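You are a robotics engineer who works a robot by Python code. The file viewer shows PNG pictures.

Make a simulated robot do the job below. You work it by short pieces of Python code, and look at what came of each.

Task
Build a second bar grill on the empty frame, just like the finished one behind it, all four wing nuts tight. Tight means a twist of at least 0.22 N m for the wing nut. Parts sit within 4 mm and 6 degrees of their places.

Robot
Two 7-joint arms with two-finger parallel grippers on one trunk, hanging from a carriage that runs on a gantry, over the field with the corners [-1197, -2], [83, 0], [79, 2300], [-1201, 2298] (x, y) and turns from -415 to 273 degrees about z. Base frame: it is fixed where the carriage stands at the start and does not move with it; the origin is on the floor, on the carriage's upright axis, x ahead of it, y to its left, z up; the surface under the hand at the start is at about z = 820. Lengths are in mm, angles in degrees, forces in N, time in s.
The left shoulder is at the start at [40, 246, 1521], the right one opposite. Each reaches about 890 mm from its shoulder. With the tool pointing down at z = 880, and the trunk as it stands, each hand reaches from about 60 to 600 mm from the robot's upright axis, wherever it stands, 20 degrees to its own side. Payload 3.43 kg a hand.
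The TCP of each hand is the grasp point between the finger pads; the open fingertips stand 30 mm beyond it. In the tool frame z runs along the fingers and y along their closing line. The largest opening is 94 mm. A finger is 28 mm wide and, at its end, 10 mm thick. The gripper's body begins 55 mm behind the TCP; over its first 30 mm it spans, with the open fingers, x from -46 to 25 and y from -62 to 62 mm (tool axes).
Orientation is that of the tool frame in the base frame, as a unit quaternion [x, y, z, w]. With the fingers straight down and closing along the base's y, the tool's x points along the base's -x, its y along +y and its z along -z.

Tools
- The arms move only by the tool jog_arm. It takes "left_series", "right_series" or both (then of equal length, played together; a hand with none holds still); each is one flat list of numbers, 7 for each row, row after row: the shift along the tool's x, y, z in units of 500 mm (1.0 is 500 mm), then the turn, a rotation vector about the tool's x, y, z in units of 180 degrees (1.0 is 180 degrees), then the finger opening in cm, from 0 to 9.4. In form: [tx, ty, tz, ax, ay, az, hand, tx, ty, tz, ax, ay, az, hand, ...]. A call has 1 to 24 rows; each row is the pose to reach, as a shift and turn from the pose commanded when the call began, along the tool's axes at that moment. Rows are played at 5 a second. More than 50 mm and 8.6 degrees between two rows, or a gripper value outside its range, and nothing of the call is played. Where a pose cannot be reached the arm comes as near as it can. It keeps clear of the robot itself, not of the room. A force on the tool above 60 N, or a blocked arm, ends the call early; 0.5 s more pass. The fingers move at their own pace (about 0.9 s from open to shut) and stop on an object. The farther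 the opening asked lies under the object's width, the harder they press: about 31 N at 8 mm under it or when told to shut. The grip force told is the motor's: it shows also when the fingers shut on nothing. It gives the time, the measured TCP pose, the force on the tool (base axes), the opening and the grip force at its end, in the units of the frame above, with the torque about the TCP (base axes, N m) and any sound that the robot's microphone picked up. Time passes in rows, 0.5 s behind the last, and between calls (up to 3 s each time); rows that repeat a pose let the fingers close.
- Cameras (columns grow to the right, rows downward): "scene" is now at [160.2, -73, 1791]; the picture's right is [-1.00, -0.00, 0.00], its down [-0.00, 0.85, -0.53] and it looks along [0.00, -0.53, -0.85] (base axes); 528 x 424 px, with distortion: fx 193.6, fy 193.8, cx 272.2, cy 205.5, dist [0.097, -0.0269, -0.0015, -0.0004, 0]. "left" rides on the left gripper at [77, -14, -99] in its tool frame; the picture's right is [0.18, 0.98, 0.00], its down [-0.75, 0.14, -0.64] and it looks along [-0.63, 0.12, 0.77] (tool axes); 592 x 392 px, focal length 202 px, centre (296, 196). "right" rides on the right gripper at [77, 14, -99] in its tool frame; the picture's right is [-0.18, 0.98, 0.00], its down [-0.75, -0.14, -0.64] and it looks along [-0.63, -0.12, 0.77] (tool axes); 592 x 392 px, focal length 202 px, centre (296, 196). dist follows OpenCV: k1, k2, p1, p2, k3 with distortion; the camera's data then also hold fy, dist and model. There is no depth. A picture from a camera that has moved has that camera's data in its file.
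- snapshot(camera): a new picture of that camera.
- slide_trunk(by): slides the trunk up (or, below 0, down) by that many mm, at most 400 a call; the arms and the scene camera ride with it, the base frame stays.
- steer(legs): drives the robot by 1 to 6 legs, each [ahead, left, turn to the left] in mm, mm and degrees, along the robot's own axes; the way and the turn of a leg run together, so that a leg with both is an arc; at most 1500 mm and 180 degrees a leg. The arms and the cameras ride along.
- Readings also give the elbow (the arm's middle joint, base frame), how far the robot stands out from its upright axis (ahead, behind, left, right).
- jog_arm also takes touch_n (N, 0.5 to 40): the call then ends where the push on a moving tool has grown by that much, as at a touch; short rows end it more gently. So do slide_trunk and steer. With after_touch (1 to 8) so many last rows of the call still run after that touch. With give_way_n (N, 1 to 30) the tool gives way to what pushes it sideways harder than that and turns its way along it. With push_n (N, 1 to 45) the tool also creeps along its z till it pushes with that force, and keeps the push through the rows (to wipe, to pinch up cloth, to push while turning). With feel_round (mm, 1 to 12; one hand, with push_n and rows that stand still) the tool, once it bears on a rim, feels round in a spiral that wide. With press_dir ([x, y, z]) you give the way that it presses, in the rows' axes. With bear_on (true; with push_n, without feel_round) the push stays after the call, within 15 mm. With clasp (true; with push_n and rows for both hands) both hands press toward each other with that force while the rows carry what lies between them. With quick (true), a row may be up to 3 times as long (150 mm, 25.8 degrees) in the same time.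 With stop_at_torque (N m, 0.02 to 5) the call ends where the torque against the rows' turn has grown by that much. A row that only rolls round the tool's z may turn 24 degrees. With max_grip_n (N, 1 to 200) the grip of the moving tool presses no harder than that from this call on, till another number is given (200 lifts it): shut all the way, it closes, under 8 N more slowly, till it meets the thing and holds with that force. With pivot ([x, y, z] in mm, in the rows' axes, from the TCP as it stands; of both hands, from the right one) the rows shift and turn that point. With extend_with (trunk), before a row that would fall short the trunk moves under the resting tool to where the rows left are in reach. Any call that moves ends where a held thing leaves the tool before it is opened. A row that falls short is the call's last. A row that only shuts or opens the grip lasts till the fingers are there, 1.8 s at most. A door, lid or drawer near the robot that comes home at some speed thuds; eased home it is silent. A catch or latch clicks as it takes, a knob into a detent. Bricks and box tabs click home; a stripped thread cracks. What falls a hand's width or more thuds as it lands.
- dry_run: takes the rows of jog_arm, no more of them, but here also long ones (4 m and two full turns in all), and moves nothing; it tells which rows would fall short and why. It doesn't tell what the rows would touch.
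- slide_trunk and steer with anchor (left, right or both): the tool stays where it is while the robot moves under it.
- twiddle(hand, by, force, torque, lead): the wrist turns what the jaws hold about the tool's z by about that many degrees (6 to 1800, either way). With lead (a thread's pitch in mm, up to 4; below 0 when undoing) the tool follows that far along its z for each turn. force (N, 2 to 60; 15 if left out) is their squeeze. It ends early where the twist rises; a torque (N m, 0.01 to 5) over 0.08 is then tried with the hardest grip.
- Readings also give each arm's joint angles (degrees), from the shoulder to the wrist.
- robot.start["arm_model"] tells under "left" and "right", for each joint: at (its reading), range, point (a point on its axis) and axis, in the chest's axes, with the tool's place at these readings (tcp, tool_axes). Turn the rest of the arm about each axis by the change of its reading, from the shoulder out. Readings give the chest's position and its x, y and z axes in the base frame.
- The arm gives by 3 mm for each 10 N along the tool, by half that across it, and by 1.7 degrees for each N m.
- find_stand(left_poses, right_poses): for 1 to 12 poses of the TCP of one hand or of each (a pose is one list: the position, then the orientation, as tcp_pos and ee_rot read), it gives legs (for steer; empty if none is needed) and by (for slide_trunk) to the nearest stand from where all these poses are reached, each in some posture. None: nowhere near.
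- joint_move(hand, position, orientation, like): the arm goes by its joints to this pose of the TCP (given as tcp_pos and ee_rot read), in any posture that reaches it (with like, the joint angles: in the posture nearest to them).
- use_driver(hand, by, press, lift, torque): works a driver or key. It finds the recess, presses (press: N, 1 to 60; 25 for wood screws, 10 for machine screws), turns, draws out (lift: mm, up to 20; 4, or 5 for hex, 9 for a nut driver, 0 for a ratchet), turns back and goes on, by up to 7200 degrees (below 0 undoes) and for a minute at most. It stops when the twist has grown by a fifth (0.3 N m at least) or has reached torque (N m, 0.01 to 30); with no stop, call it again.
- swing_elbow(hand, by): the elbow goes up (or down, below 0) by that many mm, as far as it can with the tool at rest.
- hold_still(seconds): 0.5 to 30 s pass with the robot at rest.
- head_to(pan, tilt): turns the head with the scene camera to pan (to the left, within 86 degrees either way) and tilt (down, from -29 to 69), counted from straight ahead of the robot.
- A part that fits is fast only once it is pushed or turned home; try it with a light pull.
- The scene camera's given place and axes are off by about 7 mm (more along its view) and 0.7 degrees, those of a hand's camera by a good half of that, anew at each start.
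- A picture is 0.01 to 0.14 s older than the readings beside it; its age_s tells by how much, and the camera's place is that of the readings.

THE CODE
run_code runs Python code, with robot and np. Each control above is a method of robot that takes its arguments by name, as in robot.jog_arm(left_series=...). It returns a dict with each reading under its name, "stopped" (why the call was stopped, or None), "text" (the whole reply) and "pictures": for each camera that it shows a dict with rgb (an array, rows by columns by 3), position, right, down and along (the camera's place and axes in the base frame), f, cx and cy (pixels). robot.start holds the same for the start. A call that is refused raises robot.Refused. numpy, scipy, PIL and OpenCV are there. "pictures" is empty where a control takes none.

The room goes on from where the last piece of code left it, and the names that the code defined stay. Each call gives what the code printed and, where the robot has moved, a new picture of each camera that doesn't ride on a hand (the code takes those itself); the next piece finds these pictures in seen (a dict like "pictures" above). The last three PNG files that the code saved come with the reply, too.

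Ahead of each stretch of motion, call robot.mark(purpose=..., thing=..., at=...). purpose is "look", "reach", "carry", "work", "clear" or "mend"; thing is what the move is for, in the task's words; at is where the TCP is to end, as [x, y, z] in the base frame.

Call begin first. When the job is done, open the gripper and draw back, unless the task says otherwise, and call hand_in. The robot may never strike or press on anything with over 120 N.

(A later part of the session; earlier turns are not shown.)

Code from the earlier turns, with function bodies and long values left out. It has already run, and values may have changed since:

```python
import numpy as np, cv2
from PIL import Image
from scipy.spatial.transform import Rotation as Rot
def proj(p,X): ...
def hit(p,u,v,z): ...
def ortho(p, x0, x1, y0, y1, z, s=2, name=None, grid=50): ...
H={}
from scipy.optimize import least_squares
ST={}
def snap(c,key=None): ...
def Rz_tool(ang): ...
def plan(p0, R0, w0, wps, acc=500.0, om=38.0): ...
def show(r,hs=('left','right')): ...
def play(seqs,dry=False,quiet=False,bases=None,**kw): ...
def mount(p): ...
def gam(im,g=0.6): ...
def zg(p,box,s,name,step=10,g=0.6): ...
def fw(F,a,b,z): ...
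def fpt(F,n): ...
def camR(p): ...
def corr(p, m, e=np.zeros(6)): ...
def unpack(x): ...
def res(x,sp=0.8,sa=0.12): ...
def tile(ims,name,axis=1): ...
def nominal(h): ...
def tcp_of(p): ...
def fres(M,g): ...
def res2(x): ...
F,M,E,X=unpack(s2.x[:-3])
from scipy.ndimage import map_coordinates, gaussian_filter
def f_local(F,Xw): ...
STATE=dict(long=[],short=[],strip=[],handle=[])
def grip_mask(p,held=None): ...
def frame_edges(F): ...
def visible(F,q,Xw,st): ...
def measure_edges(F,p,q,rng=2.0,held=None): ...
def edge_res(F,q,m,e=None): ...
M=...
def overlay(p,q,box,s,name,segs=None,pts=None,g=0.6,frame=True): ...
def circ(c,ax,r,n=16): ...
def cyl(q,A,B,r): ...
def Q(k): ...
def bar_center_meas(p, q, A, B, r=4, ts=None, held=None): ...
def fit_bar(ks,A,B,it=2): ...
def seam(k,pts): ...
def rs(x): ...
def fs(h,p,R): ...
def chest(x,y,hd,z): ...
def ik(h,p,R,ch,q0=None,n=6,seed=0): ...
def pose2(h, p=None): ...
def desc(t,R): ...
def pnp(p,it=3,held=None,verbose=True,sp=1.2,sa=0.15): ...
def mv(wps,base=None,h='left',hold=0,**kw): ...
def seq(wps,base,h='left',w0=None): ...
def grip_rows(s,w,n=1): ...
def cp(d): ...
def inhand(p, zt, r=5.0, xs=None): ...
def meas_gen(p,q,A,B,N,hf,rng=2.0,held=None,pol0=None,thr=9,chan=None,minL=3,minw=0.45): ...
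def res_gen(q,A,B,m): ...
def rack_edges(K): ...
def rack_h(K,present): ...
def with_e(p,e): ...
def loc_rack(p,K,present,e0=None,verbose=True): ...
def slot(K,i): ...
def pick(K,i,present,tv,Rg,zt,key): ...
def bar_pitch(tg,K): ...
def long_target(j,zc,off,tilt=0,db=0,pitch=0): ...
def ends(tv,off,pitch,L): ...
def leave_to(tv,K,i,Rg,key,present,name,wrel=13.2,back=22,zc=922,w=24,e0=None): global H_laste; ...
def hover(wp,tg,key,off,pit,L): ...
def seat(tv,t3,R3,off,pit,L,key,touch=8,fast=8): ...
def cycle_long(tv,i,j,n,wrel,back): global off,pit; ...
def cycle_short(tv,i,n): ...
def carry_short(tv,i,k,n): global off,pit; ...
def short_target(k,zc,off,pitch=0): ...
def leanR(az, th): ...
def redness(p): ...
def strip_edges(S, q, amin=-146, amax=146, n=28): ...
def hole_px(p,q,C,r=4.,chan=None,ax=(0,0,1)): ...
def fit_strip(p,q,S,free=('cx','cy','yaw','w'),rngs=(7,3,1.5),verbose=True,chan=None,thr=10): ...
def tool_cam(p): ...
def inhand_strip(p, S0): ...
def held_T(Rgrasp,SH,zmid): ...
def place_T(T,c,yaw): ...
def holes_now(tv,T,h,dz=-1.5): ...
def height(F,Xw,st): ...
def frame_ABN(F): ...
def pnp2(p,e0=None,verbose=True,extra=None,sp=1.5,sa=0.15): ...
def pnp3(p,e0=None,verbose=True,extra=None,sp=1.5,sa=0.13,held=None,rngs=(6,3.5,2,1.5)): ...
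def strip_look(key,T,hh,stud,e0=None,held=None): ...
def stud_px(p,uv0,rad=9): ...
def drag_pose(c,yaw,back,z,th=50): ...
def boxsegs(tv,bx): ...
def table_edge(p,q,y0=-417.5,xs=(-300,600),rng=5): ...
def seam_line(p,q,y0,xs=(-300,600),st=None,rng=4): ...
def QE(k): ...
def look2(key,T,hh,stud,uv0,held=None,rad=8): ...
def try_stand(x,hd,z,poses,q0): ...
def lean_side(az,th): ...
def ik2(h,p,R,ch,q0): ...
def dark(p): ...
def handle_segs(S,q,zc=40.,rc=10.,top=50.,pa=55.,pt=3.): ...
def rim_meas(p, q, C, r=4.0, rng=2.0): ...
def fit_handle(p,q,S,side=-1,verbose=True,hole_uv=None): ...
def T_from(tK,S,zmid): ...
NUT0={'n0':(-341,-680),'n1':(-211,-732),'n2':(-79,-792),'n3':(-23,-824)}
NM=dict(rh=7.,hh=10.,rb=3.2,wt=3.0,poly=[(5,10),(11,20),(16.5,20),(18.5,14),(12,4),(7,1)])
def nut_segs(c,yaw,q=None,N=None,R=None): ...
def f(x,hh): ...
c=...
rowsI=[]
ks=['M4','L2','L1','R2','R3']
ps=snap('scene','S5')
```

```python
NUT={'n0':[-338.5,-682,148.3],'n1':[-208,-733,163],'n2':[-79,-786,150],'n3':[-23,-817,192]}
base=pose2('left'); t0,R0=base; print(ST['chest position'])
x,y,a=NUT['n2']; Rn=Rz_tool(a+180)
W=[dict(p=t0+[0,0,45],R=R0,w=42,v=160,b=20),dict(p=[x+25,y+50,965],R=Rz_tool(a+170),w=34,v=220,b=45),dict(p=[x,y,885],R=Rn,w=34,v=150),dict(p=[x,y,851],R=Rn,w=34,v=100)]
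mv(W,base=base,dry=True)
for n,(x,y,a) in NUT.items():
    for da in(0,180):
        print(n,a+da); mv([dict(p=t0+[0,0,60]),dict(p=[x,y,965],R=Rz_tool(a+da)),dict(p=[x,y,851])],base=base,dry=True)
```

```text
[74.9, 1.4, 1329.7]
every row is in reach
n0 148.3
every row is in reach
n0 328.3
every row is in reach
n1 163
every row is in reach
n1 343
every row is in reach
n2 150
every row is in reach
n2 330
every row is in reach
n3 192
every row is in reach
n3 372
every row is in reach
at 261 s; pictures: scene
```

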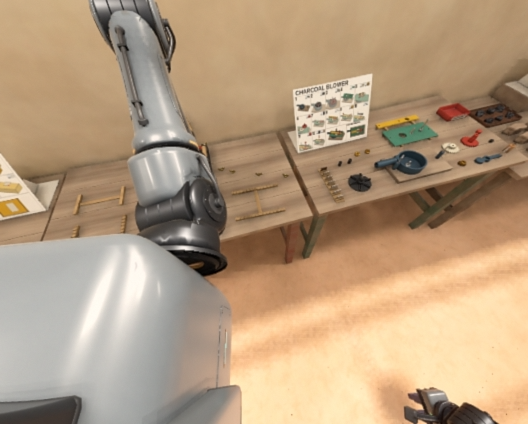

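```python
robot.mark(purpose='clear',thing='handle',at=list(t0+[0,0,50]))
s1=grip_rows([(t0,R0,0)],42,3)+plan(t0,R0,42,[dict(p=t0+[0,0,50],R=R0,w=42,v=160)])
r=play({'left':s1},bases={'left':base},quiet=True); snap('left','W0')
x,y,a=NUT['n2']; Rn=Rz_tool(a+180)
robot.mark(purpose='reach',thing='wing nut',at=[x,y,852])
r=mv([dict(p=[x+20,y+40,960],R=Rz_tool(a+170),w=34,v=220,b=45),dict(p=[x,y,885],R=Rn,w=34,v=150)],base=s1[-1][:2]); CMD=[np.array([x,y,885.]),Rn]
p=snap('left','W1'); q=corr(p,M['left']); print(desc(*tcp_of(p)))
tile([overlay(p,q,(150,0,450,260),4,None,nut_segs([x,y,820.2],a)+nut_segs([*NUT['n3'][:2],820.2],192),g=0.8,frame=False)],'a.png')
Image.fromarray(cv2.resize(gam(H['W0']['rgb'],0.6),None,fx=2,fy=2,interpolation=cv2.INTER_CUBIC)).save('b.png')
```

```text
t=266.3 stopped=None
 left: [-79.3, -785.0, 886.9] yaw -30.02 zax [0. 0.] F[0.1, -0.2, -0.5] T[-0.01, -0.01, -0.03] w 33.8 g 0.1 q[32.4, 103.4, -113.1, 69.6, -11.5, 31.3, 58.7] el[-29.6, -576.2, 1363.2]
  >> left joints allow a turn about the tool's z of: [260.0, -180.0]
[ -79.17 -785.26  886.82] yaw -29.97 lean [ 0.05 -0.03]
at 266 s; pictures: scene, a.png, b.png
```

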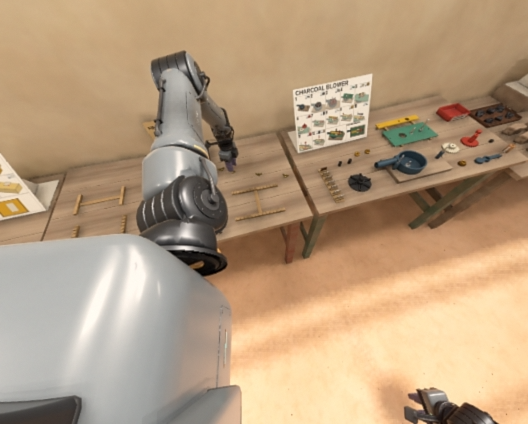

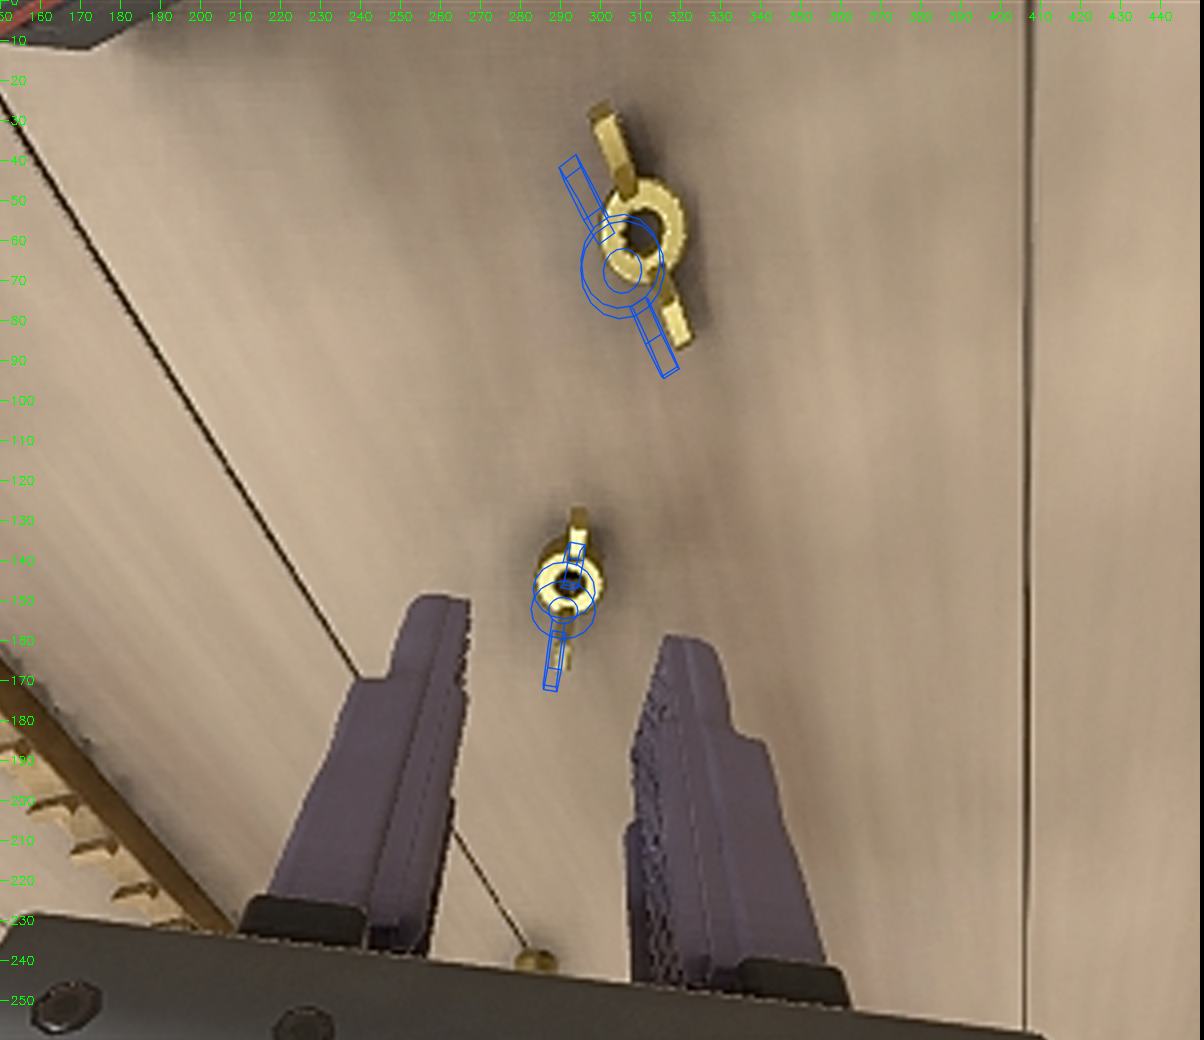

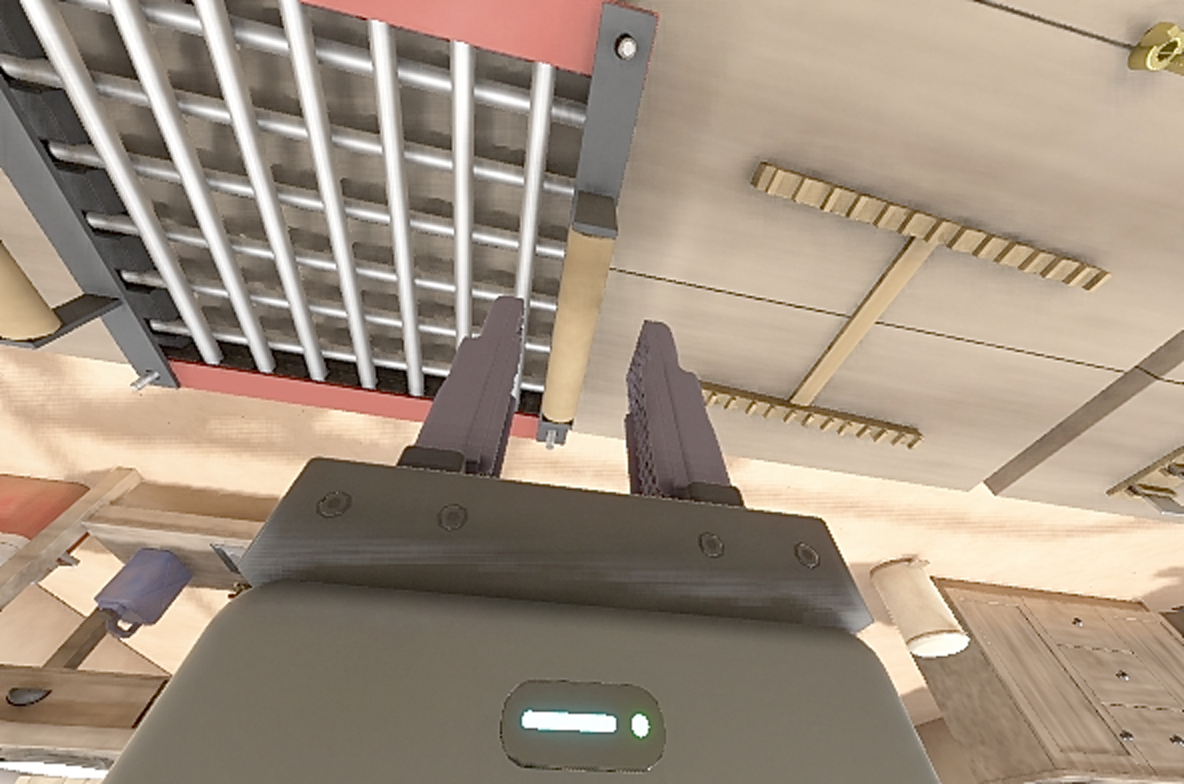

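```python
from scipy.optimize import minimize
from scipy.ndimage import gaussian_filter
def rays_grid(q,box,ss):
    u0,v0,u1,v1=box; us=u0-0.5+(np.arange((u1-u0)*ss)+0.5)/ss; vs=v0-0.5+(np.arange((v1-v0)*ss)+0.5)/ss
    U,V=np.meshgrid(us,vs); return q['along']+((U-q['cx'])/q['f'])[...,None]*q['right']+((V-q['cy'])/q['f'])[...,None]*q['down']
def convex_hit(o,D,planes):
    tn=np.full(D.shape[:-1],-1e9); tf=np.full(D.shape[:-1],1e9); idx=np.zeros(D.shape[:-1],int)
    for i,(n,d) in enumerate(planes):
        den=D@n; den=np.where(np.abs(den)<1e-9,1e-9,den); t=(d-o@n)/den
        ent=(den<0)&(t>tn); idx=np.where(ent,i,idx); tn=np.where(ent,t,tn); tf=np.where(den>0,np.minimum(tf,t),tf)
    return np.where(tn<tf,tn,np.inf),idx
def cyl_hit(o,D,r,z0,z1):
    a=D[...,0]**2+D[...,1]**2; b=o[0]*D[...,0]+o[1]*D[...,1]; c=o[0]**2+o[1]**2-r*r; dsc=b*b-a*c; ok=dsc>0; sq=np.sqrt(np.abs(dsc))
    ta,tb=(-b-sq)/a,(-b+sq)/a; tt=(z1-o[2])/D[...,2]; tb2=(z0-o[2])/D[...,2]
    tn=np.maximum(ta,tt); tf=np.minimum(tb,tb2); return np.where(ok&(tn<tf),tn,np.inf),tt>=ta
def nut_render(q,D,c,R,N=None,stud=None):
    N=N or NM; o=R.inv().apply(q['position']-c); Dl=D@R.as_matrix()
    t,top=cyl_hit(o,Dl,N['rh'],0,N['hh']); X=o+Dl*np.where(np.isfinite(t),t,0)[...,None]
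    lab=np.where(np.isfinite(t),np.where(top,np.where(np.hypot(X[...,0],X[...,1])<N['rb'],2,1),3),0)
    P=np.array(N['poly']+[(4.5,1)])
    for k,s in enumerate((1,-1)):
        pl=[]
        for i in range(len(P)):
            e=P[(i+1)%len(P)]-P[i]; n=np.array([-e[1],e[0]])/np.linalg.norm(e); pl.append((np.array([s*n[0],0,n[1]]),n@P[i]))
        pl+=[(np.array([0,1.,0]),N['wt']/2),(np.array([0,-1.,0]),N['wt']/2)]
        tw,ix=convex_hit(o,Dl,pl); m=tw<t; t=np.where(m,tw,t); lab=np.where(m,4+4*k+np.array([0,1,2,2,2,2,2,3,3])[ix],lab)
    if stud is not None:
        ts,top=cyl_hit(q['position']-stud,D,2.9,-15,0); m=ts<t+1e-3; lab=np.where(m,np.where(top,12,13),lab)
    return lab
def fit_nut(p,q,c0,yaw0,free='xya',ss=4,mask=None,N=None,verbose=True,steps=(1.5,0.5),stud=None,Rpre=None):
    c0=np.array(c0,float); Rp=Rpre or Rot.identity()
    K=np.array([c0+Rp.apply([a*np.cos(np.radians(yaw0))+b*np.sin(np.radians(yaw0)),a*np.sin(np.radians(yaw0))-b*np.cos(np.radians(yaw0)),z]) for a in(-21,21) for b in(-10,10) for z in(0,17)]); G=proj(q,K)
    box=(max(int(G[:,0].min()),0),max(int(G[:,1].min()),0),min(int(G[:,0].max())+1,592),min(int(G[:,1].max())+1,392)); D=rays_grid(q,box,ss)
    I=p['rgb'][box[1]:box[3],box[0]:box[2]].astype(float); h,w=I.shape[:2]
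    I=np.stack([I.mean(2)*0.6,(2*I[...,1]-I[...,2]-I[...,0])*1.5],-1)
    ok=np.ones((h,w),bool) if mask is None else ~mask[box[1]:box[3],box[0]:box[2]]
    V,U=np.mgrid[:h,:w]; U=U/w-.5; V=V/h-.5
    def un(x):
        d=dict(x=c0[0],y=c0[1],z=c0[2],a=yaw0)
        for k,v in zip(free,x): d[k]+=v*(4 if k=='a' else 1)
        return np.array([d['x'],d['y'],d['z']]),d['a']
    def cost(x):
        c,a=un(x); lab=nut_render(q,D,c,Rp*Rot.from_euler('z',a,degrees=True),N,stud)
        A=[gaussian_filter((lab==k).reshape(h,ss,w,ss).mean((1,3)),0.45) for k in np.unique(lab)]
        A=np.stack(A+[A[0]*U,A[0]*V],-1)[ok]; co=np.linalg.solve(A.T@A+1e-2*np.eye(A.shape[1]),A.T@I[ok]); return np.sqrt(((A@co-I[ok])**2).mean())
    x=np.zeros(len(free))
    for st in steps:
        s=minimize(cost,x,method='Nelder-Mead',options=dict(initial_simplex=np.vstack([x,x+st*np.eye(len(x))]),xatol=0.03,fatol=0.003)); x=s.x
    c,a=un(x)
    if verbose: print('  nut',c.round(2),round(a,1),'rms %.1f'%s.fun)
    return c,a
def nut_view(p,q,c,a,s=8,half=30,extra=[],R=None):
    u,v=proj(q,np.array(c)+(R or Rot.identity()).apply([0,0,9])).astype(int); return overlay(p,q,(u-half,v-half,u+half,v+half),s,None,nut_segs(c,a,R=R)+extra,frame=False,g=0.7)
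import time; t_=time.time()
c2,a2=fit_nut(p,q,hit(q,292.3,146,829.4)-[0,0,9.2],152); c3,a3=fit_nut(p,q,hit(q,310.5,57.5,829.4)-[0,0,9.2],188); print(time.time()-t_)
tile([nut_view(p,q,c2,a2,9),nut_view(p,q,c3,a3,8,36)],'a.png')
```

```text
nut [ -73.64 -789.39  820.2 ] 153.3 rms 9.0
  nut [ -18.97 -821.75  820.2 ] 186.6 rms 8.8
6.158631086349487
at 266 s; pictures: a.png
```

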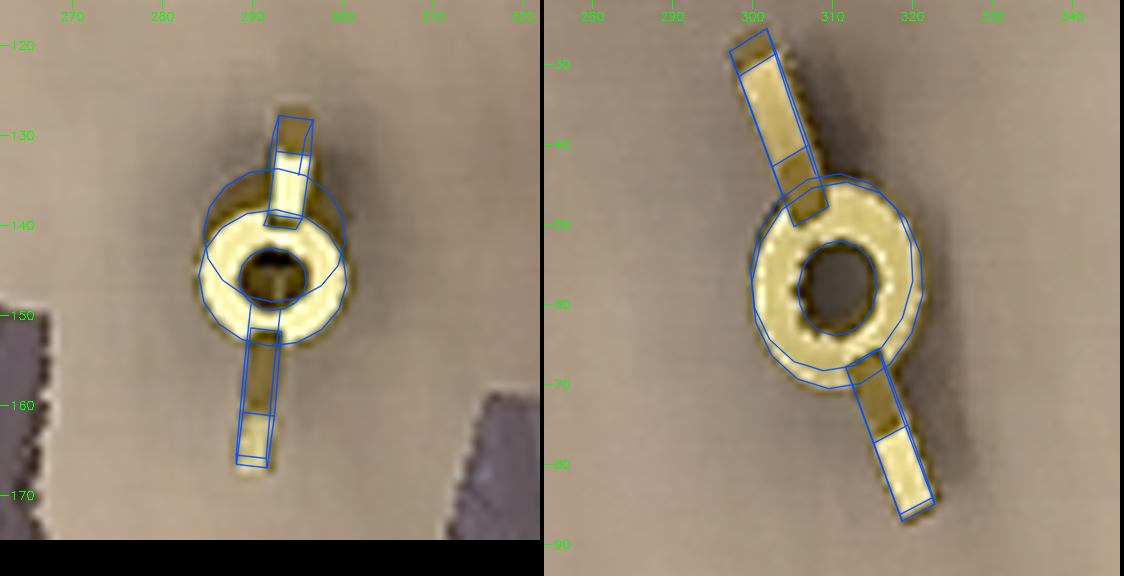

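```python
NUT['n2']=[c2[0],c2[1],a2]; NUT['n3']=[c3[0],c3[1],a3]
tv=tcp_of(p); g=np.array([c2[0],c2[1],852.5]); Rn=Rz_tool(a2+180)
r=mv([dict(p=g+[0,0,18],R=Rn,w=30,v=80,b=8),dict(p=g,R=Rn,w=24,v=50)],base=tv); CMD=[g,Rn]
p=snap('left','W2'); q=corr(p,M['left']); tv=tcp_of(p); print(desc(*tv))
c,a=fit_nut(p,q,c2,a2,mask=grip_mask(p,[])); print('nut in tool',tv[1].inv().apply(c-tv[0]))
tile([nut_view(p,q,c,a,10,45)],'a.png')
```

```text
t=267.5 stopped=None
 left: [-72.6, -790.1, 850.9] yaw -26.82 zax [0. 0.] F[-0.2, 0.6, -0.1] T[0.0, 0.02, 0.0] w 24.0 g 0.0 q[35.0, 96.8, -123.2, 63.3, -2.4, 32.3, 68.1] el[-44.1, -571.8, 1332.0]
  >> left joints allow a turn about the tool's z of: [250.0, -220.0]
[ -74.87 -790.18  851.52] yaw -26.84 lean [0.07 0.01]
Traceback (most recent call last):
  File "code125", line 5, in <module>
    c,a=fit_nut(p,q,c2,a2,mask=grip_mask(p,[])); print('nut in tool',tv[1].inv().apply(c-tv[0]))
        ~~~~~~~^^^^^^^^^^^^^^^^^^^^^^^^^^^^^^^^
  File "code124", line 48, in fit_nut
    s=minimize(cost,x,method='Nelder-Mead',options=dict(initial_simplex=np.vstack([x,x+st*np.eye(len(x))]),xatol=0.03,fatol=0.003)); x=s.x
  File "code124", line 45, in cost
    A=np.stack(A+[A[0]*U,A[0]*V],-1)[ok]; co=np.linalg.solve(A.T@A+1e-2*np.eye(A.shape[1]),A.T@I[ok]); return np.sqrt(((A@co-I[ok])**2).mean())
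      ~~~~~~~~~~~~~~~~~~~~~~~~~~~~~~^^^^
IndexError: index 255 is out of bounds for axis 0 with size 65
at 268 s; pictures: scene
```

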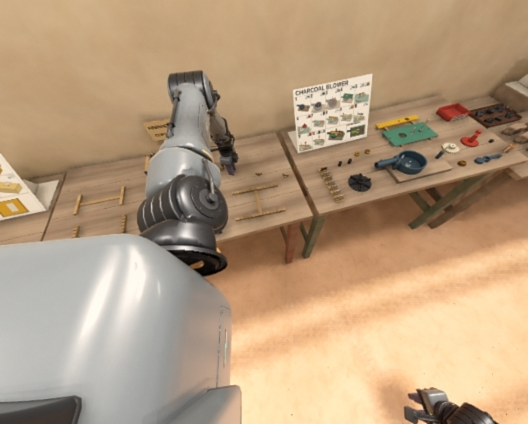

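```python
def fmask(p):
    im=p['rgb'].astype(float); m=(im[...,2]>im[...,1]-1)&(im.mean(2)<170); m=cv2.morphologyEx(m.astype(np.uint8),cv2.MORPH_OPEN,np.ones((3,3),np.uint8))
    m=cv2.dilate(m,np.ones((3,3),np.uint8))>0; V,U=np.mgrid[:392,:592]; return m|((V>226+(U-155)*0.115)&(U>118)&(U<440))
c,a=fit_nut(p,q,c2,a2,mask=fmask(p)); print('nut in tool',tv[1].inv().apply(c-tv[0]))
fing=[(tv[0]+tv[1].apply([sx*14,s*p['w']/2,z]),tv[0]+tv[1].apply([sx*14,s*p['w']/2,30])) for s in(1,-1) for sx in(1,-1) for z in(0,)]+[(tv[0]+tv[1].apply([14,s*p['w']/2,30]),tv[0]+tv[1].apply([-14,s*p['w']/2,30])) for s in(1,-1)]
pm=dict(p,rgb=(p['rgb']*(1-0.6*fmask(p)[...,None])).astype(np.uint8))
tile([nut_view(p,q,c,a,7,45,extra=fing),nut_view(pm,q,c,a,6,45)],'a.png')
```

```text
nut [ -74.96 -789.59  820.2 ] 153.4 rms 11.6
nut in tool [-0.37 -0.47 31.32]
at 268 s; pictures: a.png
```

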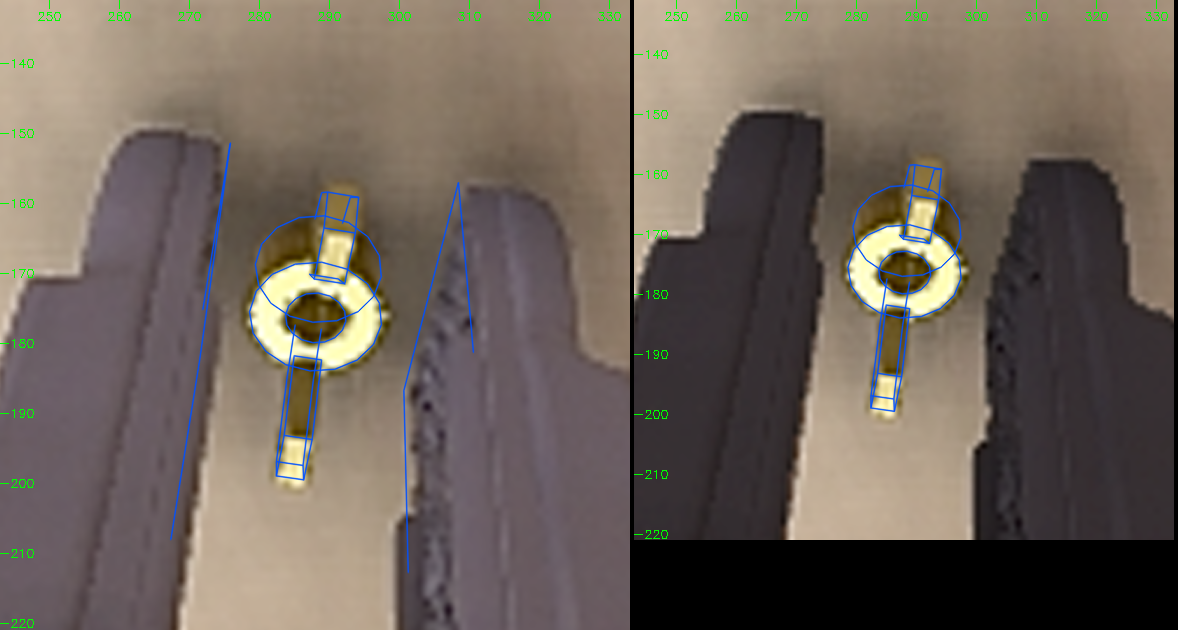

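```python
r=play({'left':grip_rows([(g,Rn,0)],0,2)},bases={'left':(g,Rn)})
p=snap('left','W3'); q=corr(p,M['left']); tv=tcp_of(p); print(desc(*tv))
c,a=fit_nut(p,q,c,a,mask=fmask(p)); print('nut in tool',tv[1].inv().apply(c-tv[0]))
tile([nut_view(p,q,c,a,7,45),zg(p,(243,130,333,220),7,None)],'a.png')
for k in('W0','W1','W2','W3','N7'):
    pp=H[k]; pp['held']=[]; pp['st']=cp(STATE); qq=corr(pp,M['left'])
    print(k,[seam_line(pp,qq,y,xs=(-600,20),rng=6) for y in(-574,-728.6,-883.2)])
Image.fromarray(cv2.resize(gam(p['rgb'],0.6),None,fx=2,fy=2,interpolation=cv2.INTER_CUBIC)).save('b.png')
```

```text
t=268.7 stopped=None
 left: [-72.6, -790.0, 850.9] yaw -26.82 zax [0. 0.] F[-0.7, -0.6, -0.1] T[-0.01, 0.01, 0.03] w 13.3 g 31.9 q[34.9, 96.8, -123.2, 63.3, -2.4, 32.2, 68.1] el[-44.1, -571.8, 1332.0]
  >> left joints allow a turn about the tool's z of: [250.0, -220.0]
[ -74.88 -790.1   851.52] yaw -26.84 lean [ 0.06 -0.  ]
  nut [ -75.57 -789.63  820.2 ] 154.3 rms 13.9
nut in tool [-0.86 -0.09 31.32]
W0 [(213, np.float64(-574.83), np.float64(0.066), np.float64(-432.0), np.float64(18.0), np.float64(0.21)), (39, np.float64(-729.15), np.float64(0.166), np.float64(-218.0), np.float64(-142.0), np.float64(0.05)), None]
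W1 [(72, np.float64(-576.29), np.float64(-0.122), np.float64(-124.0), np.float64(18.0), np.float64(0.07)), (60, np.float64(-730.23), np.float64(0.005), np.float64(-194.0), np.float64(18.0), np.float64(0.08)), (134, np.float64(-884.14), np.float64(0.154), np.float64(-280.0), np.float64(-14.0), np.float64(0.15))]
W2 [(61, np.float64(-577.31), np.float64(-0.287), np.float64(-138.0), np.float64(-18.0), np.float64(0.07)), (48, np.float64(-730.73), np.float64(-0.072), np.float64(-76.0), np.float64(18.0), np.float64(0.05)), (104, np.float64(-884.11), np.float64(0.197), np.float64(-212.0), np.float64(-6.0), np.float64(0.05))]
W3 [(61, np.float64(-576.46), np.float64(-0.251), np.float64(-138.0), np.float64(-18.0), np.float64(0.1)), (54, np.float64(-730.56), np.float64(-0.092), np.float64(-88.0), np.float64(18.0), np.float64(0.06)), (104, np.float64(-884.13), np.float64(0.192), np.float64(-212.0), np.float64(-6.0), np.float64(0.06))]
N7 [(171, np.float64(-575.93), np.float64(0.068), np.float64(-366.0), np.float64(-10.0), np.float64(0.2)), None, None]
at 269 s; pictures: scene, a.png, b.png
```

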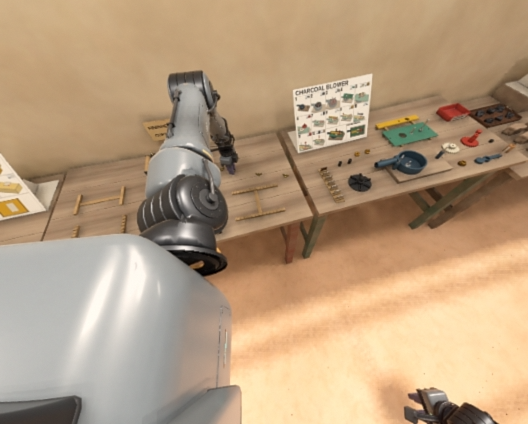

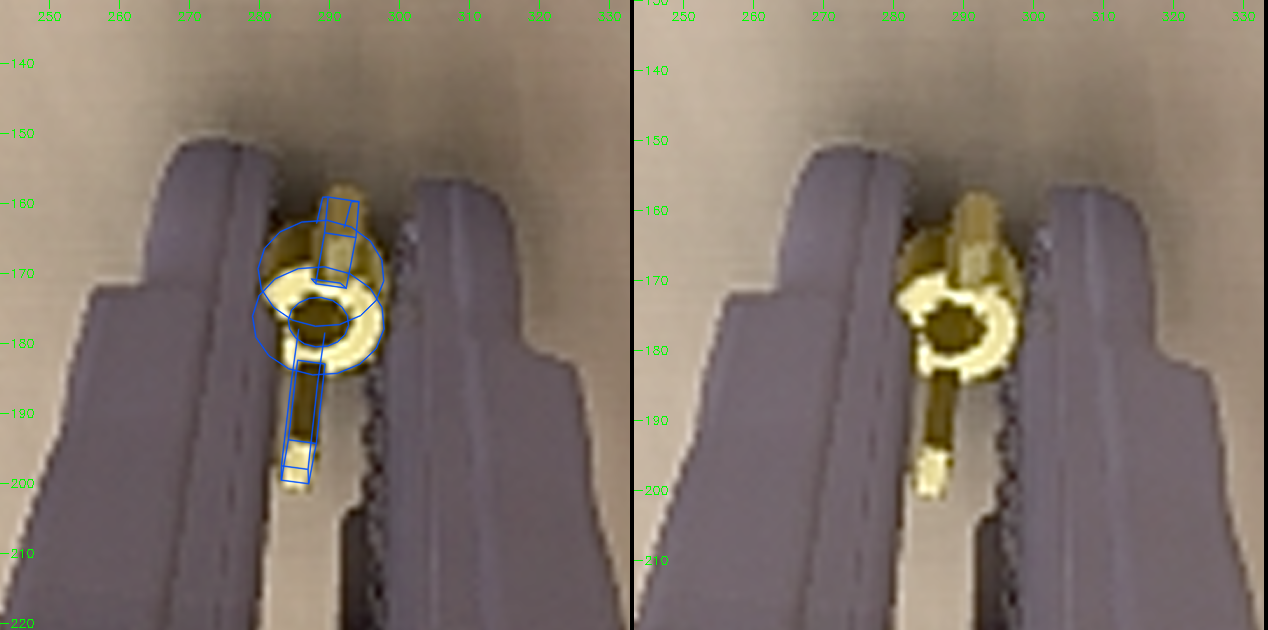

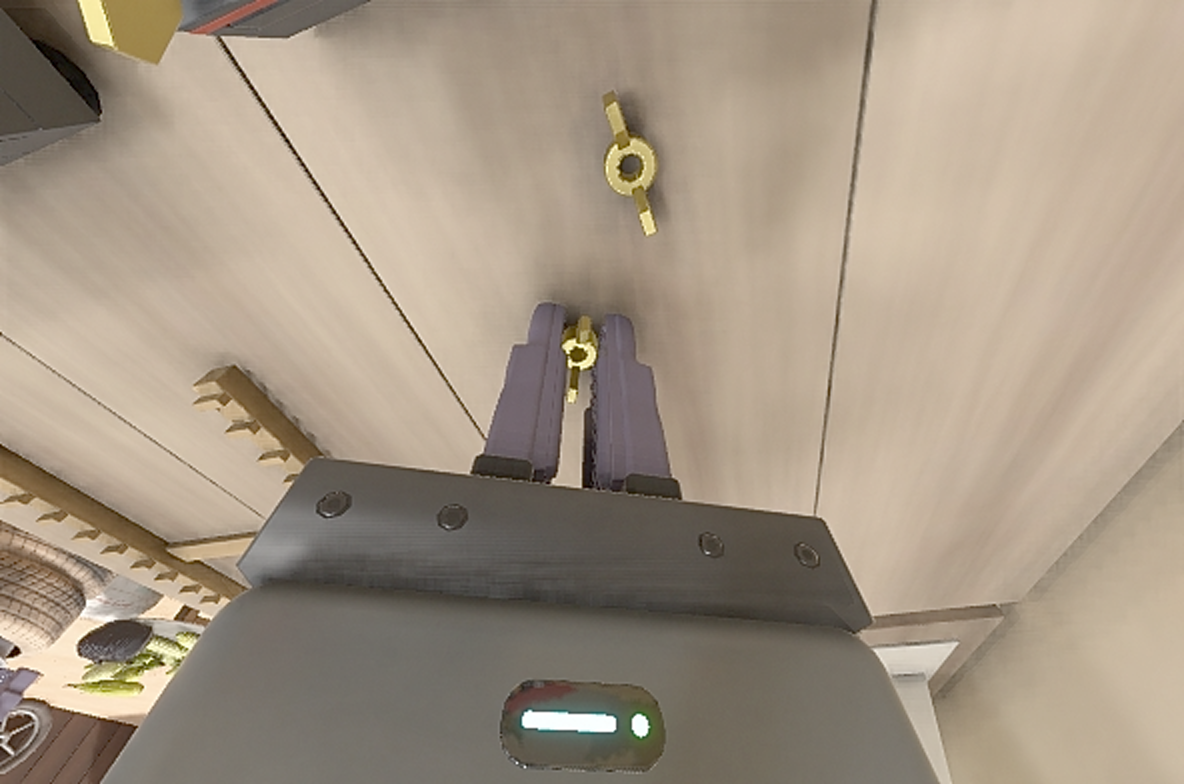

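```python
def seam_y(k,x,sp=None): return -574.0-k*(sp or SPC)+np.tan(np.radians(0.085))*(x-150)
SPC=154.6
def seam_pts(p,q,ks=(0,1,2),xs=(-560,640),rng=5):
    g=p['rgb'].astype(float).mean(2); gm=grip_mask(p,p.get('held') or [])>0; out=[]
    for k in ks:
        for x in np.arange(xs[0],xs[1],3.):
            o=np.arange(-rng,rng+.01,0.1); Xw=np.stack([x+0*o,seam_y(k,x)+o,820.2+0*o],1)
            if ((Xw-q['position'])@q['along']).min()<30: continue
            G=proj(q,Xw)
            if G.min()<1 or G[:,0].max()>590 or G[:,1].max()>390 or gm[G[:,1].astype(int),G[:,0].astype(int)].any(): continue
            if np.linalg.norm(G[0]-G[-1])<4: continue
            d=q['position']-Xw[::20]; d=d/d[:,2:3]; Y=Xw[::20][None]+d[None]*np.arange(0,92,4.)[:,None,None]
            inF=(np.abs(Y[...,0]-173)<150)&((np.abs(Y[...,1]+569)<128)|(np.abs(Y[...,1]+874)<130))
            hh=np.where((np.abs(np.abs(Y[...,0]-173)-135)<14),912,862)
            if (inF&(Y[...,2]<hh)).any(): continue
            pr=map_coordinates(g,[G[:,1],G[:,0]],order=1); b0,b1=pr[:5].mean(),pr[-5:].mean(); dd=np.linspace(b0,b1,len(pr))-pr
            if dd.max()<12 or abs(b0-b1)>20: continue
            w=np.clip(dd-0.5*dd.max(),0,None); out.append((k,*((G*w[:,None]).sum(0)/w.sum())))
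    return np.array(out).reshape(-1,3)
def seam_res(q,S,sp=None):
    D=q['along']+((S[:,1]-q['cx'])/q['f'])[:,None]*q['right']+((S[:,2]-q['cy'])/q['f'])[:,None]*q['down']
    X=q['position']+D*((820.2-q['position'][2])/D[:,2])[:,None]; X[:,1]=seam_y(S[:,0],X[:,0],sp)
    a=proj(q,X); b=proj(q,X+[1,0,0]); t=b-a; t/=np.linalg.norm(t,axis=1)[:,None]; d=S[:,1:]-a; return t[:,0]*d[:,1]-t[:,1]*d[:,0]
def seam_fit(p,extra=(),ks=(0,1,2),verbose=True,sa=0.1,sp=None,fun=None):
    tvc=tcp_of(p); d0=(np.array(p['tcp'])-tvc[0])*0.5
    q=corr(p,M['left']); S=seam_pts(p,q,ks); n=len(S); wt=1/(0.25*np.sqrt(max(n,12)/12))
    def f(e):
        q=corr(p,M['left'],e); r=seam_res(q,S,sp) if n else np.zeros(0); r=r/np.sqrt(1+(r/rob)**2)
        return np.concatenate([r*wt,(e[:3]-d0)/1.1,e[3:]/sa]+[(proj(q,X)-uv)/s for X,uv,s in extra]+([fun(q)] if fun else []))
    e=np.r_[d0,0,0,0]
    for rob in(10,2,0.7): s=least_squares(f,e); e=s.x
    p['e']=e; q=corr(p,M['left'],e)
    if verbose: print('  seams',[int((S[:,0]==k).sum()) for k in(0,1,2)],'mad %.2f'%(np.median(np.abs(seam_res(q,S,sp))) if n else 0),'e',e.round(2),'sd',np.sqrt(np.diag(np.linalg.inv(s.jac.T@s.jac)))[:3].round(2),'dz vs reading %.2f'%(e[2]-d0[2]),'cost %.1f'%s.cost)
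    return q,tcp_of(with_e(p,e))
for k in('W0','W1','W2','W3','N1','N2','N3','K1','K2','M4'):
    print(k,end=''); seam_fit(H[k])
```

```text
W0  seams [139, 19, 0] mad 0.14 e [ 0.58  0.7  -0.32  0.03 -0.02 -0.01] sd [1.1  0.48 0.43] dz vs reading -0.41 cost 4.4
W1  seams [49, 41, 90] mad 0.10 e [-0.06  1.2   0.24  0.01 -0.07 -0.03] sd [1.1  0.25 0.21] dz vs reading 0.20 cost 2.6
W2  seams [41, 35, 59] mad 0.09 e [ 1.13  1.44  0.34  0.   -0.08 -0.02] sd [1.1  0.18 0.17] dz vs reading 0.65 cost 2.8
W3  seams [41, 39, 60] mad 0.08 e [ 1.14  1.4   0.11 -0.02 -0.08 -0.02] sd [1.1  0.18 0.17] dz vs reading 0.42 cost 2.4
N1  seams [80, 69, 59] mad 0.09 e [ 1.56  1.01  1.13 -0.01  0.03 -0.07] sd [1.1  0.34 0.21] dz vs reading 0.32 cost 2.2
N2  seams [74, 37, 56] mad 0.11 e [-0.07  1.49  0.09 -0.07  0.1  -0.06] sd [1.1  0.26 0.17] dz vs reading 0.28 cost 3.8
N3  seams [65, 38, 68] mad 0.10 e [ 0.21  0.44  0.22 -0.04  0.11  0.02] sd [1.1  0.23 0.16] dz vs reading -0.17 cost 3.0
K1  seams [41, 32, 46] mad 0.12 e [-0.12  1.81 -0.48 -0.03  0.05 -0.05] sd [1.1  0.26 0.4 ] dz vs reading -0.97 cost 7.0
K2  seams [0, 22, 37] mad 0.09 e [ 0.15  1.25  0.75  0.03  0.01 -0.05] sd [1.1  0.26 0.37] dz vs reading 0.06 cost 3.2
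M4  seams [56, 81, 66] mad 0.09 e [ 0.26  1.23  0.23  0.03  0.   -0.01] sd [1.1  0.32 0.61] dz vs reading -0.40 cost 2.0
at 269 s; pictures: none, as the robot has not moved
```

```python
NT=np.array([-0.8,0,31.5])
STUD={'FR':fw(F,-134.8,-111.93,876),'FL':fw(F,134.8,-111.93,876),'NR':fw(F,-134.8,111.93,876),'NL':fw(F,134.8,111.93,876)}
q,base=seam_fit(H['W3'],verbose=False)
Rs=Rz_tool(70); tS=STUD['FR']+[0,0,16]-Rs.apply(NT)
W=[dict(p=base[0]+[0,0,75],R=Rz_tool(-8),v=150,b=40),dict(p=tS+[-12,-12,22],R=Rz_tool(62),v=150,b=15),dict(p=tS,R=Rs,v=80)]
r=mv(W,base=base,dry=True)
if 'every row' in r['text']:
    robot.mark(purpose='carry',thing='wing nut',at=list(tS-[0,0,16]))
    r=mv(W,base=base); CMD=[tS,Rs]
    p=snap('left','W4'); q,tv=seam_fit(p); print(desc(*tv)); S_=STUD['FR']
    sg=circ(S_,[0,0,1],2.2)+circ(S_-[0,0,15.7],[0,0,1],4)
    tile([overlay(p,q,(0,0,592,392),2,None,sg,g=0.7)],'a.png'); tile([zg(p,(263,130,323,200),9,None),overlay(p,q,(263,130,323,200),9,None,sg,frame=False)],'b.png')
```

```text
every row is in reach
t=272.2 stopped=None
 left: [39.6, -683.1, 922.2] yaw 69.89 zax [-0.  0.] F[0.5, 0.1, -1.2] T[0.02, 0.01, -0.01] w 13.3 g 31.4 q[58.1, 131.4, -124.4, 98.5, -29.3, 13.2, 137.4] el[127.1, -534.7, 1423.2]
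  >> left joints allow a turn about the tool's z of: [340.0, -50.0]
  seams [41, 185, 35] mad 0.12 e [ 0.91 -0.17 -0.84  0.03  0.    0.01] sd [1.1  0.37 0.34] dz vs reading -0.52 cost 3.3
[  38.71 -682.16  921.96] yaw 69.91 lean [-0.12  0.09]
at 272 s; pictures: scene, a.png, b.png
```

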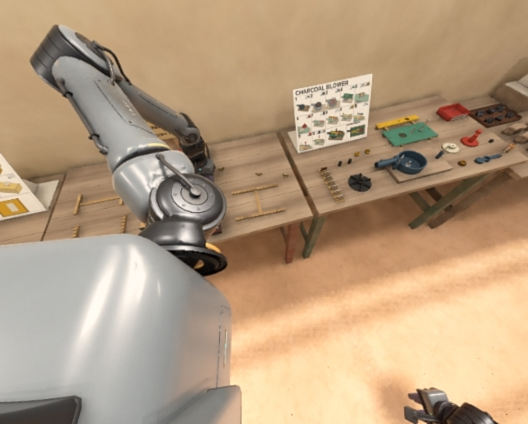

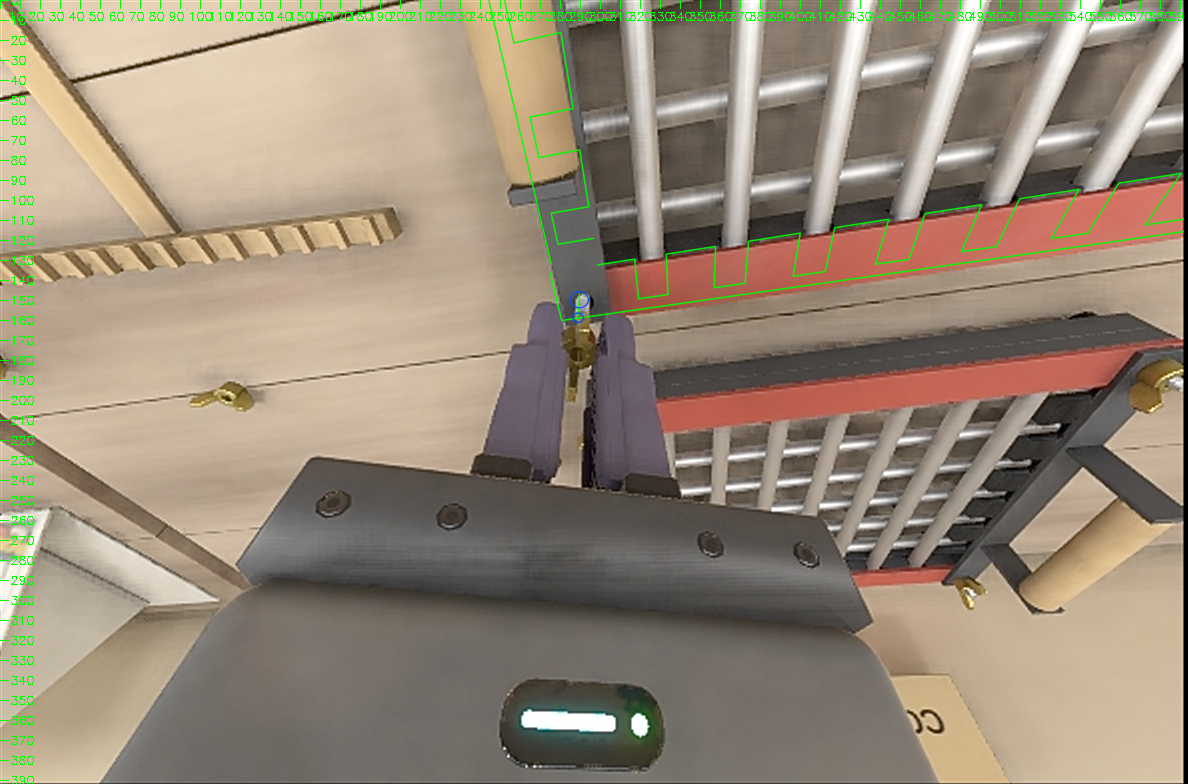

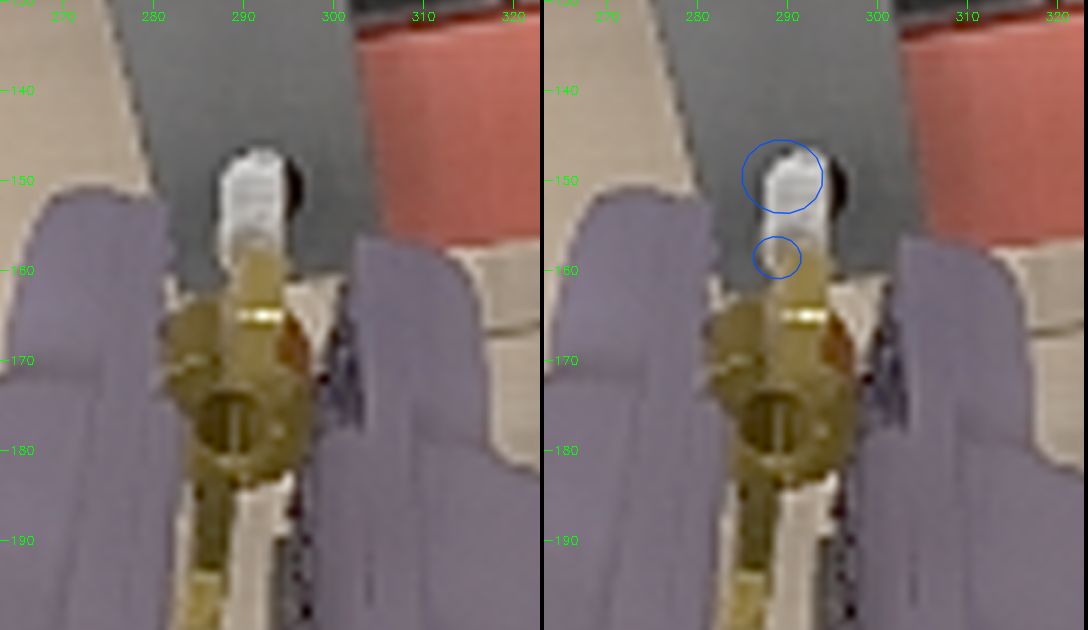

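```python
ex=[(S_,np.array([290.3,158.8]),np.array([0.4,0.6])),(S_-[0,0,15.7],np.array([291.1,150.0]),np.array([0.25,0.8]))]
q,tv=seam_fit(p,ex); print(desc(*tv)); nb=tv[0]+tv[1].apply(NT); print('nut base - stud tip',nb-S_)
tile([overlay(p,q,(268,135,313,200),14,None,circ(S_,[0,0,1],2.2)+circ(S_-[0,0,1],[0,0,1],3)+circ(S_-[0,0,15.7],[0,0,1],3)+nut_segs(nb,70),frame=False),zg(p,(268,135,313,200),14,None,g=1.0)],'b.png')
```

```text
seams [41, 185, 35] mad 0.12 e [-0.39 -0.12 -0.97  0.01  0.02  0.  ] sd [0.29 0.36 0.33] dz vs reading -0.64 cost 4.8
[  37.36 -682.14  921.86] yaw 69.90 lean [-0.14  0.07]
nut base - stud tip [-1.16 -1.8  14.36]
at 272 s; pictures: b.png
```

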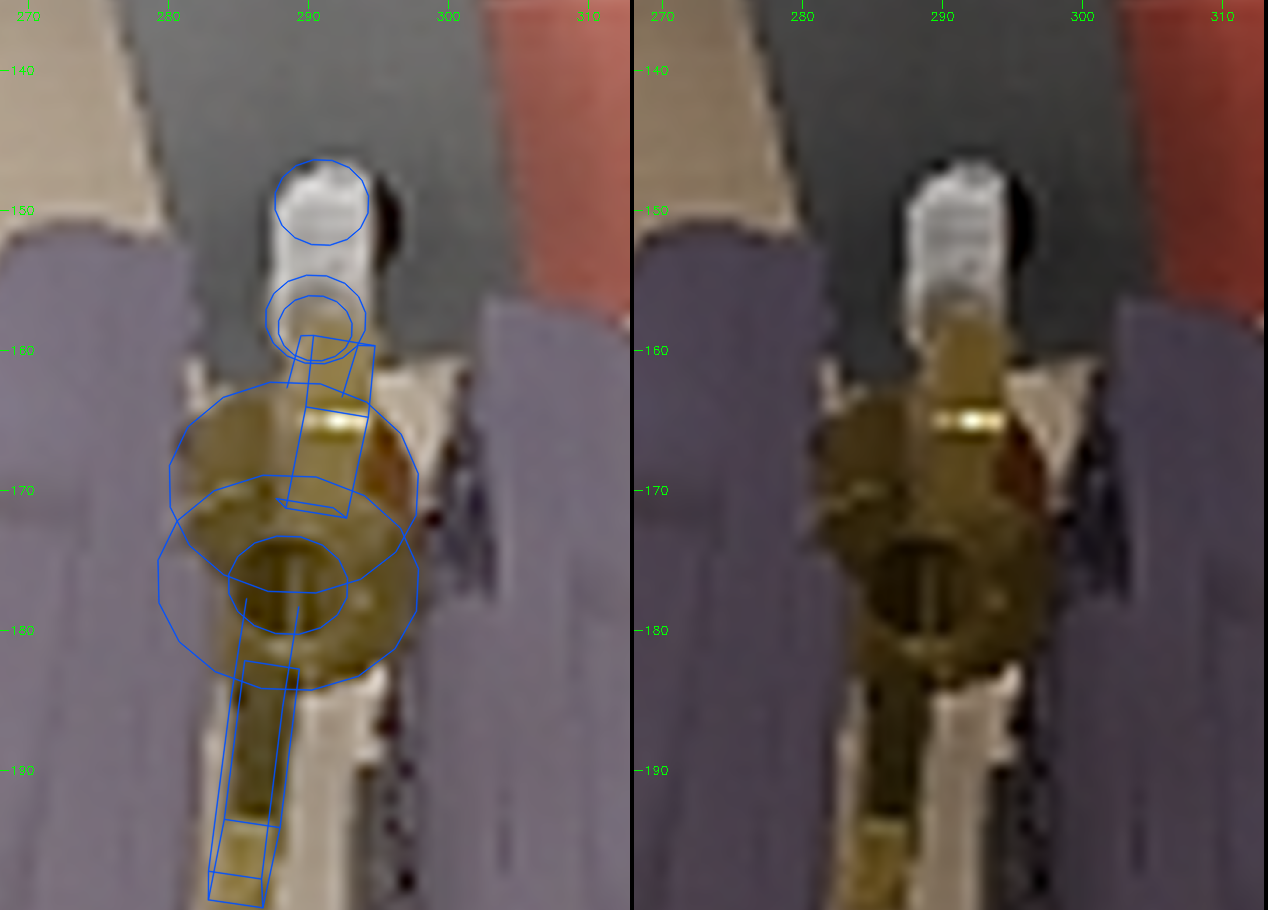

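```python
def edge_meas(p,q,X,T,rng,pol=None):
    im=p['rgb'].astype(float); a=proj(q,X); t=proj(q,X+T)-a; t/=np.linalg.norm(t,axis=1)[:,None]; n=np.stack([-t[:,1],t[:,0]],1)
    o=np.arange(-rng-1,rng+1.01,0.25); gm=grip_mask(p,p.get('held') or [])>0; out=[]
    for i in range(len(X)):
        G=a[i]+o[:,None]*n[i]
        if not np.isfinite(G).all() or (X[i]-q['position'])@q['along']<30 or G.min()<2 or G[:,0].max()>589 or G[:,1].max()>389 or gm[G[:,1].astype(int),G[:,0].astype(int)].any(): continue
        pr=np.mean([map_coordinates(im[...,0],[G[:,1]+k*t[i,1],G[:,0]+k*t[i,0]],order=1) for k in(-1.5,-0.5,0.5,1.5)],0)
        d=pr[4:]-pr[:-4]; oo=o[2:-2]; s=pol[i] if pol is not None else np.sign(pr[-3:].mean()-pr[:3].mean()); d=d*s
        j=np.argmax(d)
        if d[j]<14 or j<2 or j>len(d)-3: continue
        w=np.clip(d-0.5*d[j],0,None)*(np.abs(oo-oo[j])<1.3); out.append((i,s,*(a[i]+n[i]*(oo*w).sum()/w.sum())))
    return np.array(out).reshape(-1,4)
def edge_ref(p,q,name):
    sa=1 if name[1]=='L' else -1; sb=1 if name[0]=='N' else -1; X=[];T=[]
    for da in(-11,11):
        for b in np.arange(60,122,3.): X.append(fw(F,sa*135+da,sb*b,860.3));T.append([0,1,0])
    for db in(-12,12):
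        for a in np.arange(-20,120,5.): X.append(fw(F,sa*a,sb*112+db,857.3));T.append([1,0,0])
    for a in np.arange(127,144,3.): X.append(fw(F,sa*a,sb*123,860.3));T.append([1,0,0])
    X=np.array(X);T=np.array(T,float); m=edge_meas(p,q,X,T,3.0); i=m[:,0].astype(int)
    return np.array([hit(q,u,v,X[k,2]) for k,(u,v) in zip(i,m[:,2:])]),T[i],m[:,1]
def edge_res(q,X,T,uv):
    a=proj(q,X); t=proj(q,X+T)-a; t/=np.linalg.norm(t,axis=1)[:,None]; d=uv-a; return t[:,0]*d[:,1]-t[:,1]*d[:,0]
def track(p,ref,verbose=True):
    X,T,pol=ref; q,tv=seam_fit(p,verbose=False)
    for rng in(3.5,1.5):
        m=edge_meas(p,q,X,T,rng,pol); i=m[:,0].astype(int)
        def fun(q_): r=edge_res(q_,X[i],T[i],m[:,2:]); return r/np.sqrt(1+(r/(0.4*rng))**2)/0.5
        q,tv=seam_fit(p,fun=fun,verbose=verbose and rng<2)
    if verbose: print('  edges',int(T[i,1].sum()),int(T[i,0].sum()),'mad %.2f'%np.median(np.abs(edge_res(q,X[i],T[i],m[:,2:]))))
    return q,tv
REF={'FR':edge_ref(p,q,'FR')}; print(len(REF['FR'][0]), (track(dict(p),REF['FR'])[1][0]-tv[0]))
t0,R0=CMD; t1=t0+[1.16,1.8,-11.4]
r=mv([dict(p=t0+[1.16,1.8,-5],R=R0,v=30,b=3),dict(p=t1,R=R0,v=25)],base=(t0,R0)); CMD=[t1,R0]
p=snap('left','W5'); q,tv=track(p,REF['FR']); nb=tv[0]+tv[1].apply(NT); print(desc(*tv),'nut base - stud tip',nb-S_)
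tile([overlay(p,q,(268,135,313,200),14,None,circ(S_,[0,0,1],2.2)+circ(S_-[0,0,15.7],[0,0,1],3),frame=False),zg(p,(268,135,313,200),14,None,g=0.8)],'b.png')
```

```text
seams [41, 185, 35] mad 0.12 e [-0.4  -0.14 -0.92  0.02  0.02  0.01] sd [0.21 0.25 0.29] dz vs reading -0.60 cost 4.1
  edges 29 48 mad 0.01
78 [ 0.01 -0.01  0.03]
t=273.1 stopped=None
 left: [39.9, -679.8, 911.9] yaw 69.80 zax [-0. -0.] F[-0.8, -0.2, -0.3] T[-0.02, 0.0, 0.0] w 13.3 g 30.5 q[59.6, 130.4, -126.5, 97.9, -28.3, 12.4, 137.4] el[124.8, -536.5, 1413.0]
  >> left joints allow a turn about the tool's z of: [340.0, -50.0]
  seams [37, 167, 11] mad 0.12 e [ 0.14  2.04 -1.29 -0.02  0.01  0.06] sd [0.21 0.25 0.29] dz vs reading -1.19 cost 6.6
  edges 24 40 mad 0.11
[  38.54 -680.17  910.84] yaw 69.79 lean [-0.09  0.07] nut base - stud tip [0.04 0.16 3.34]
at 273 s; pictures: scene, b.png
```

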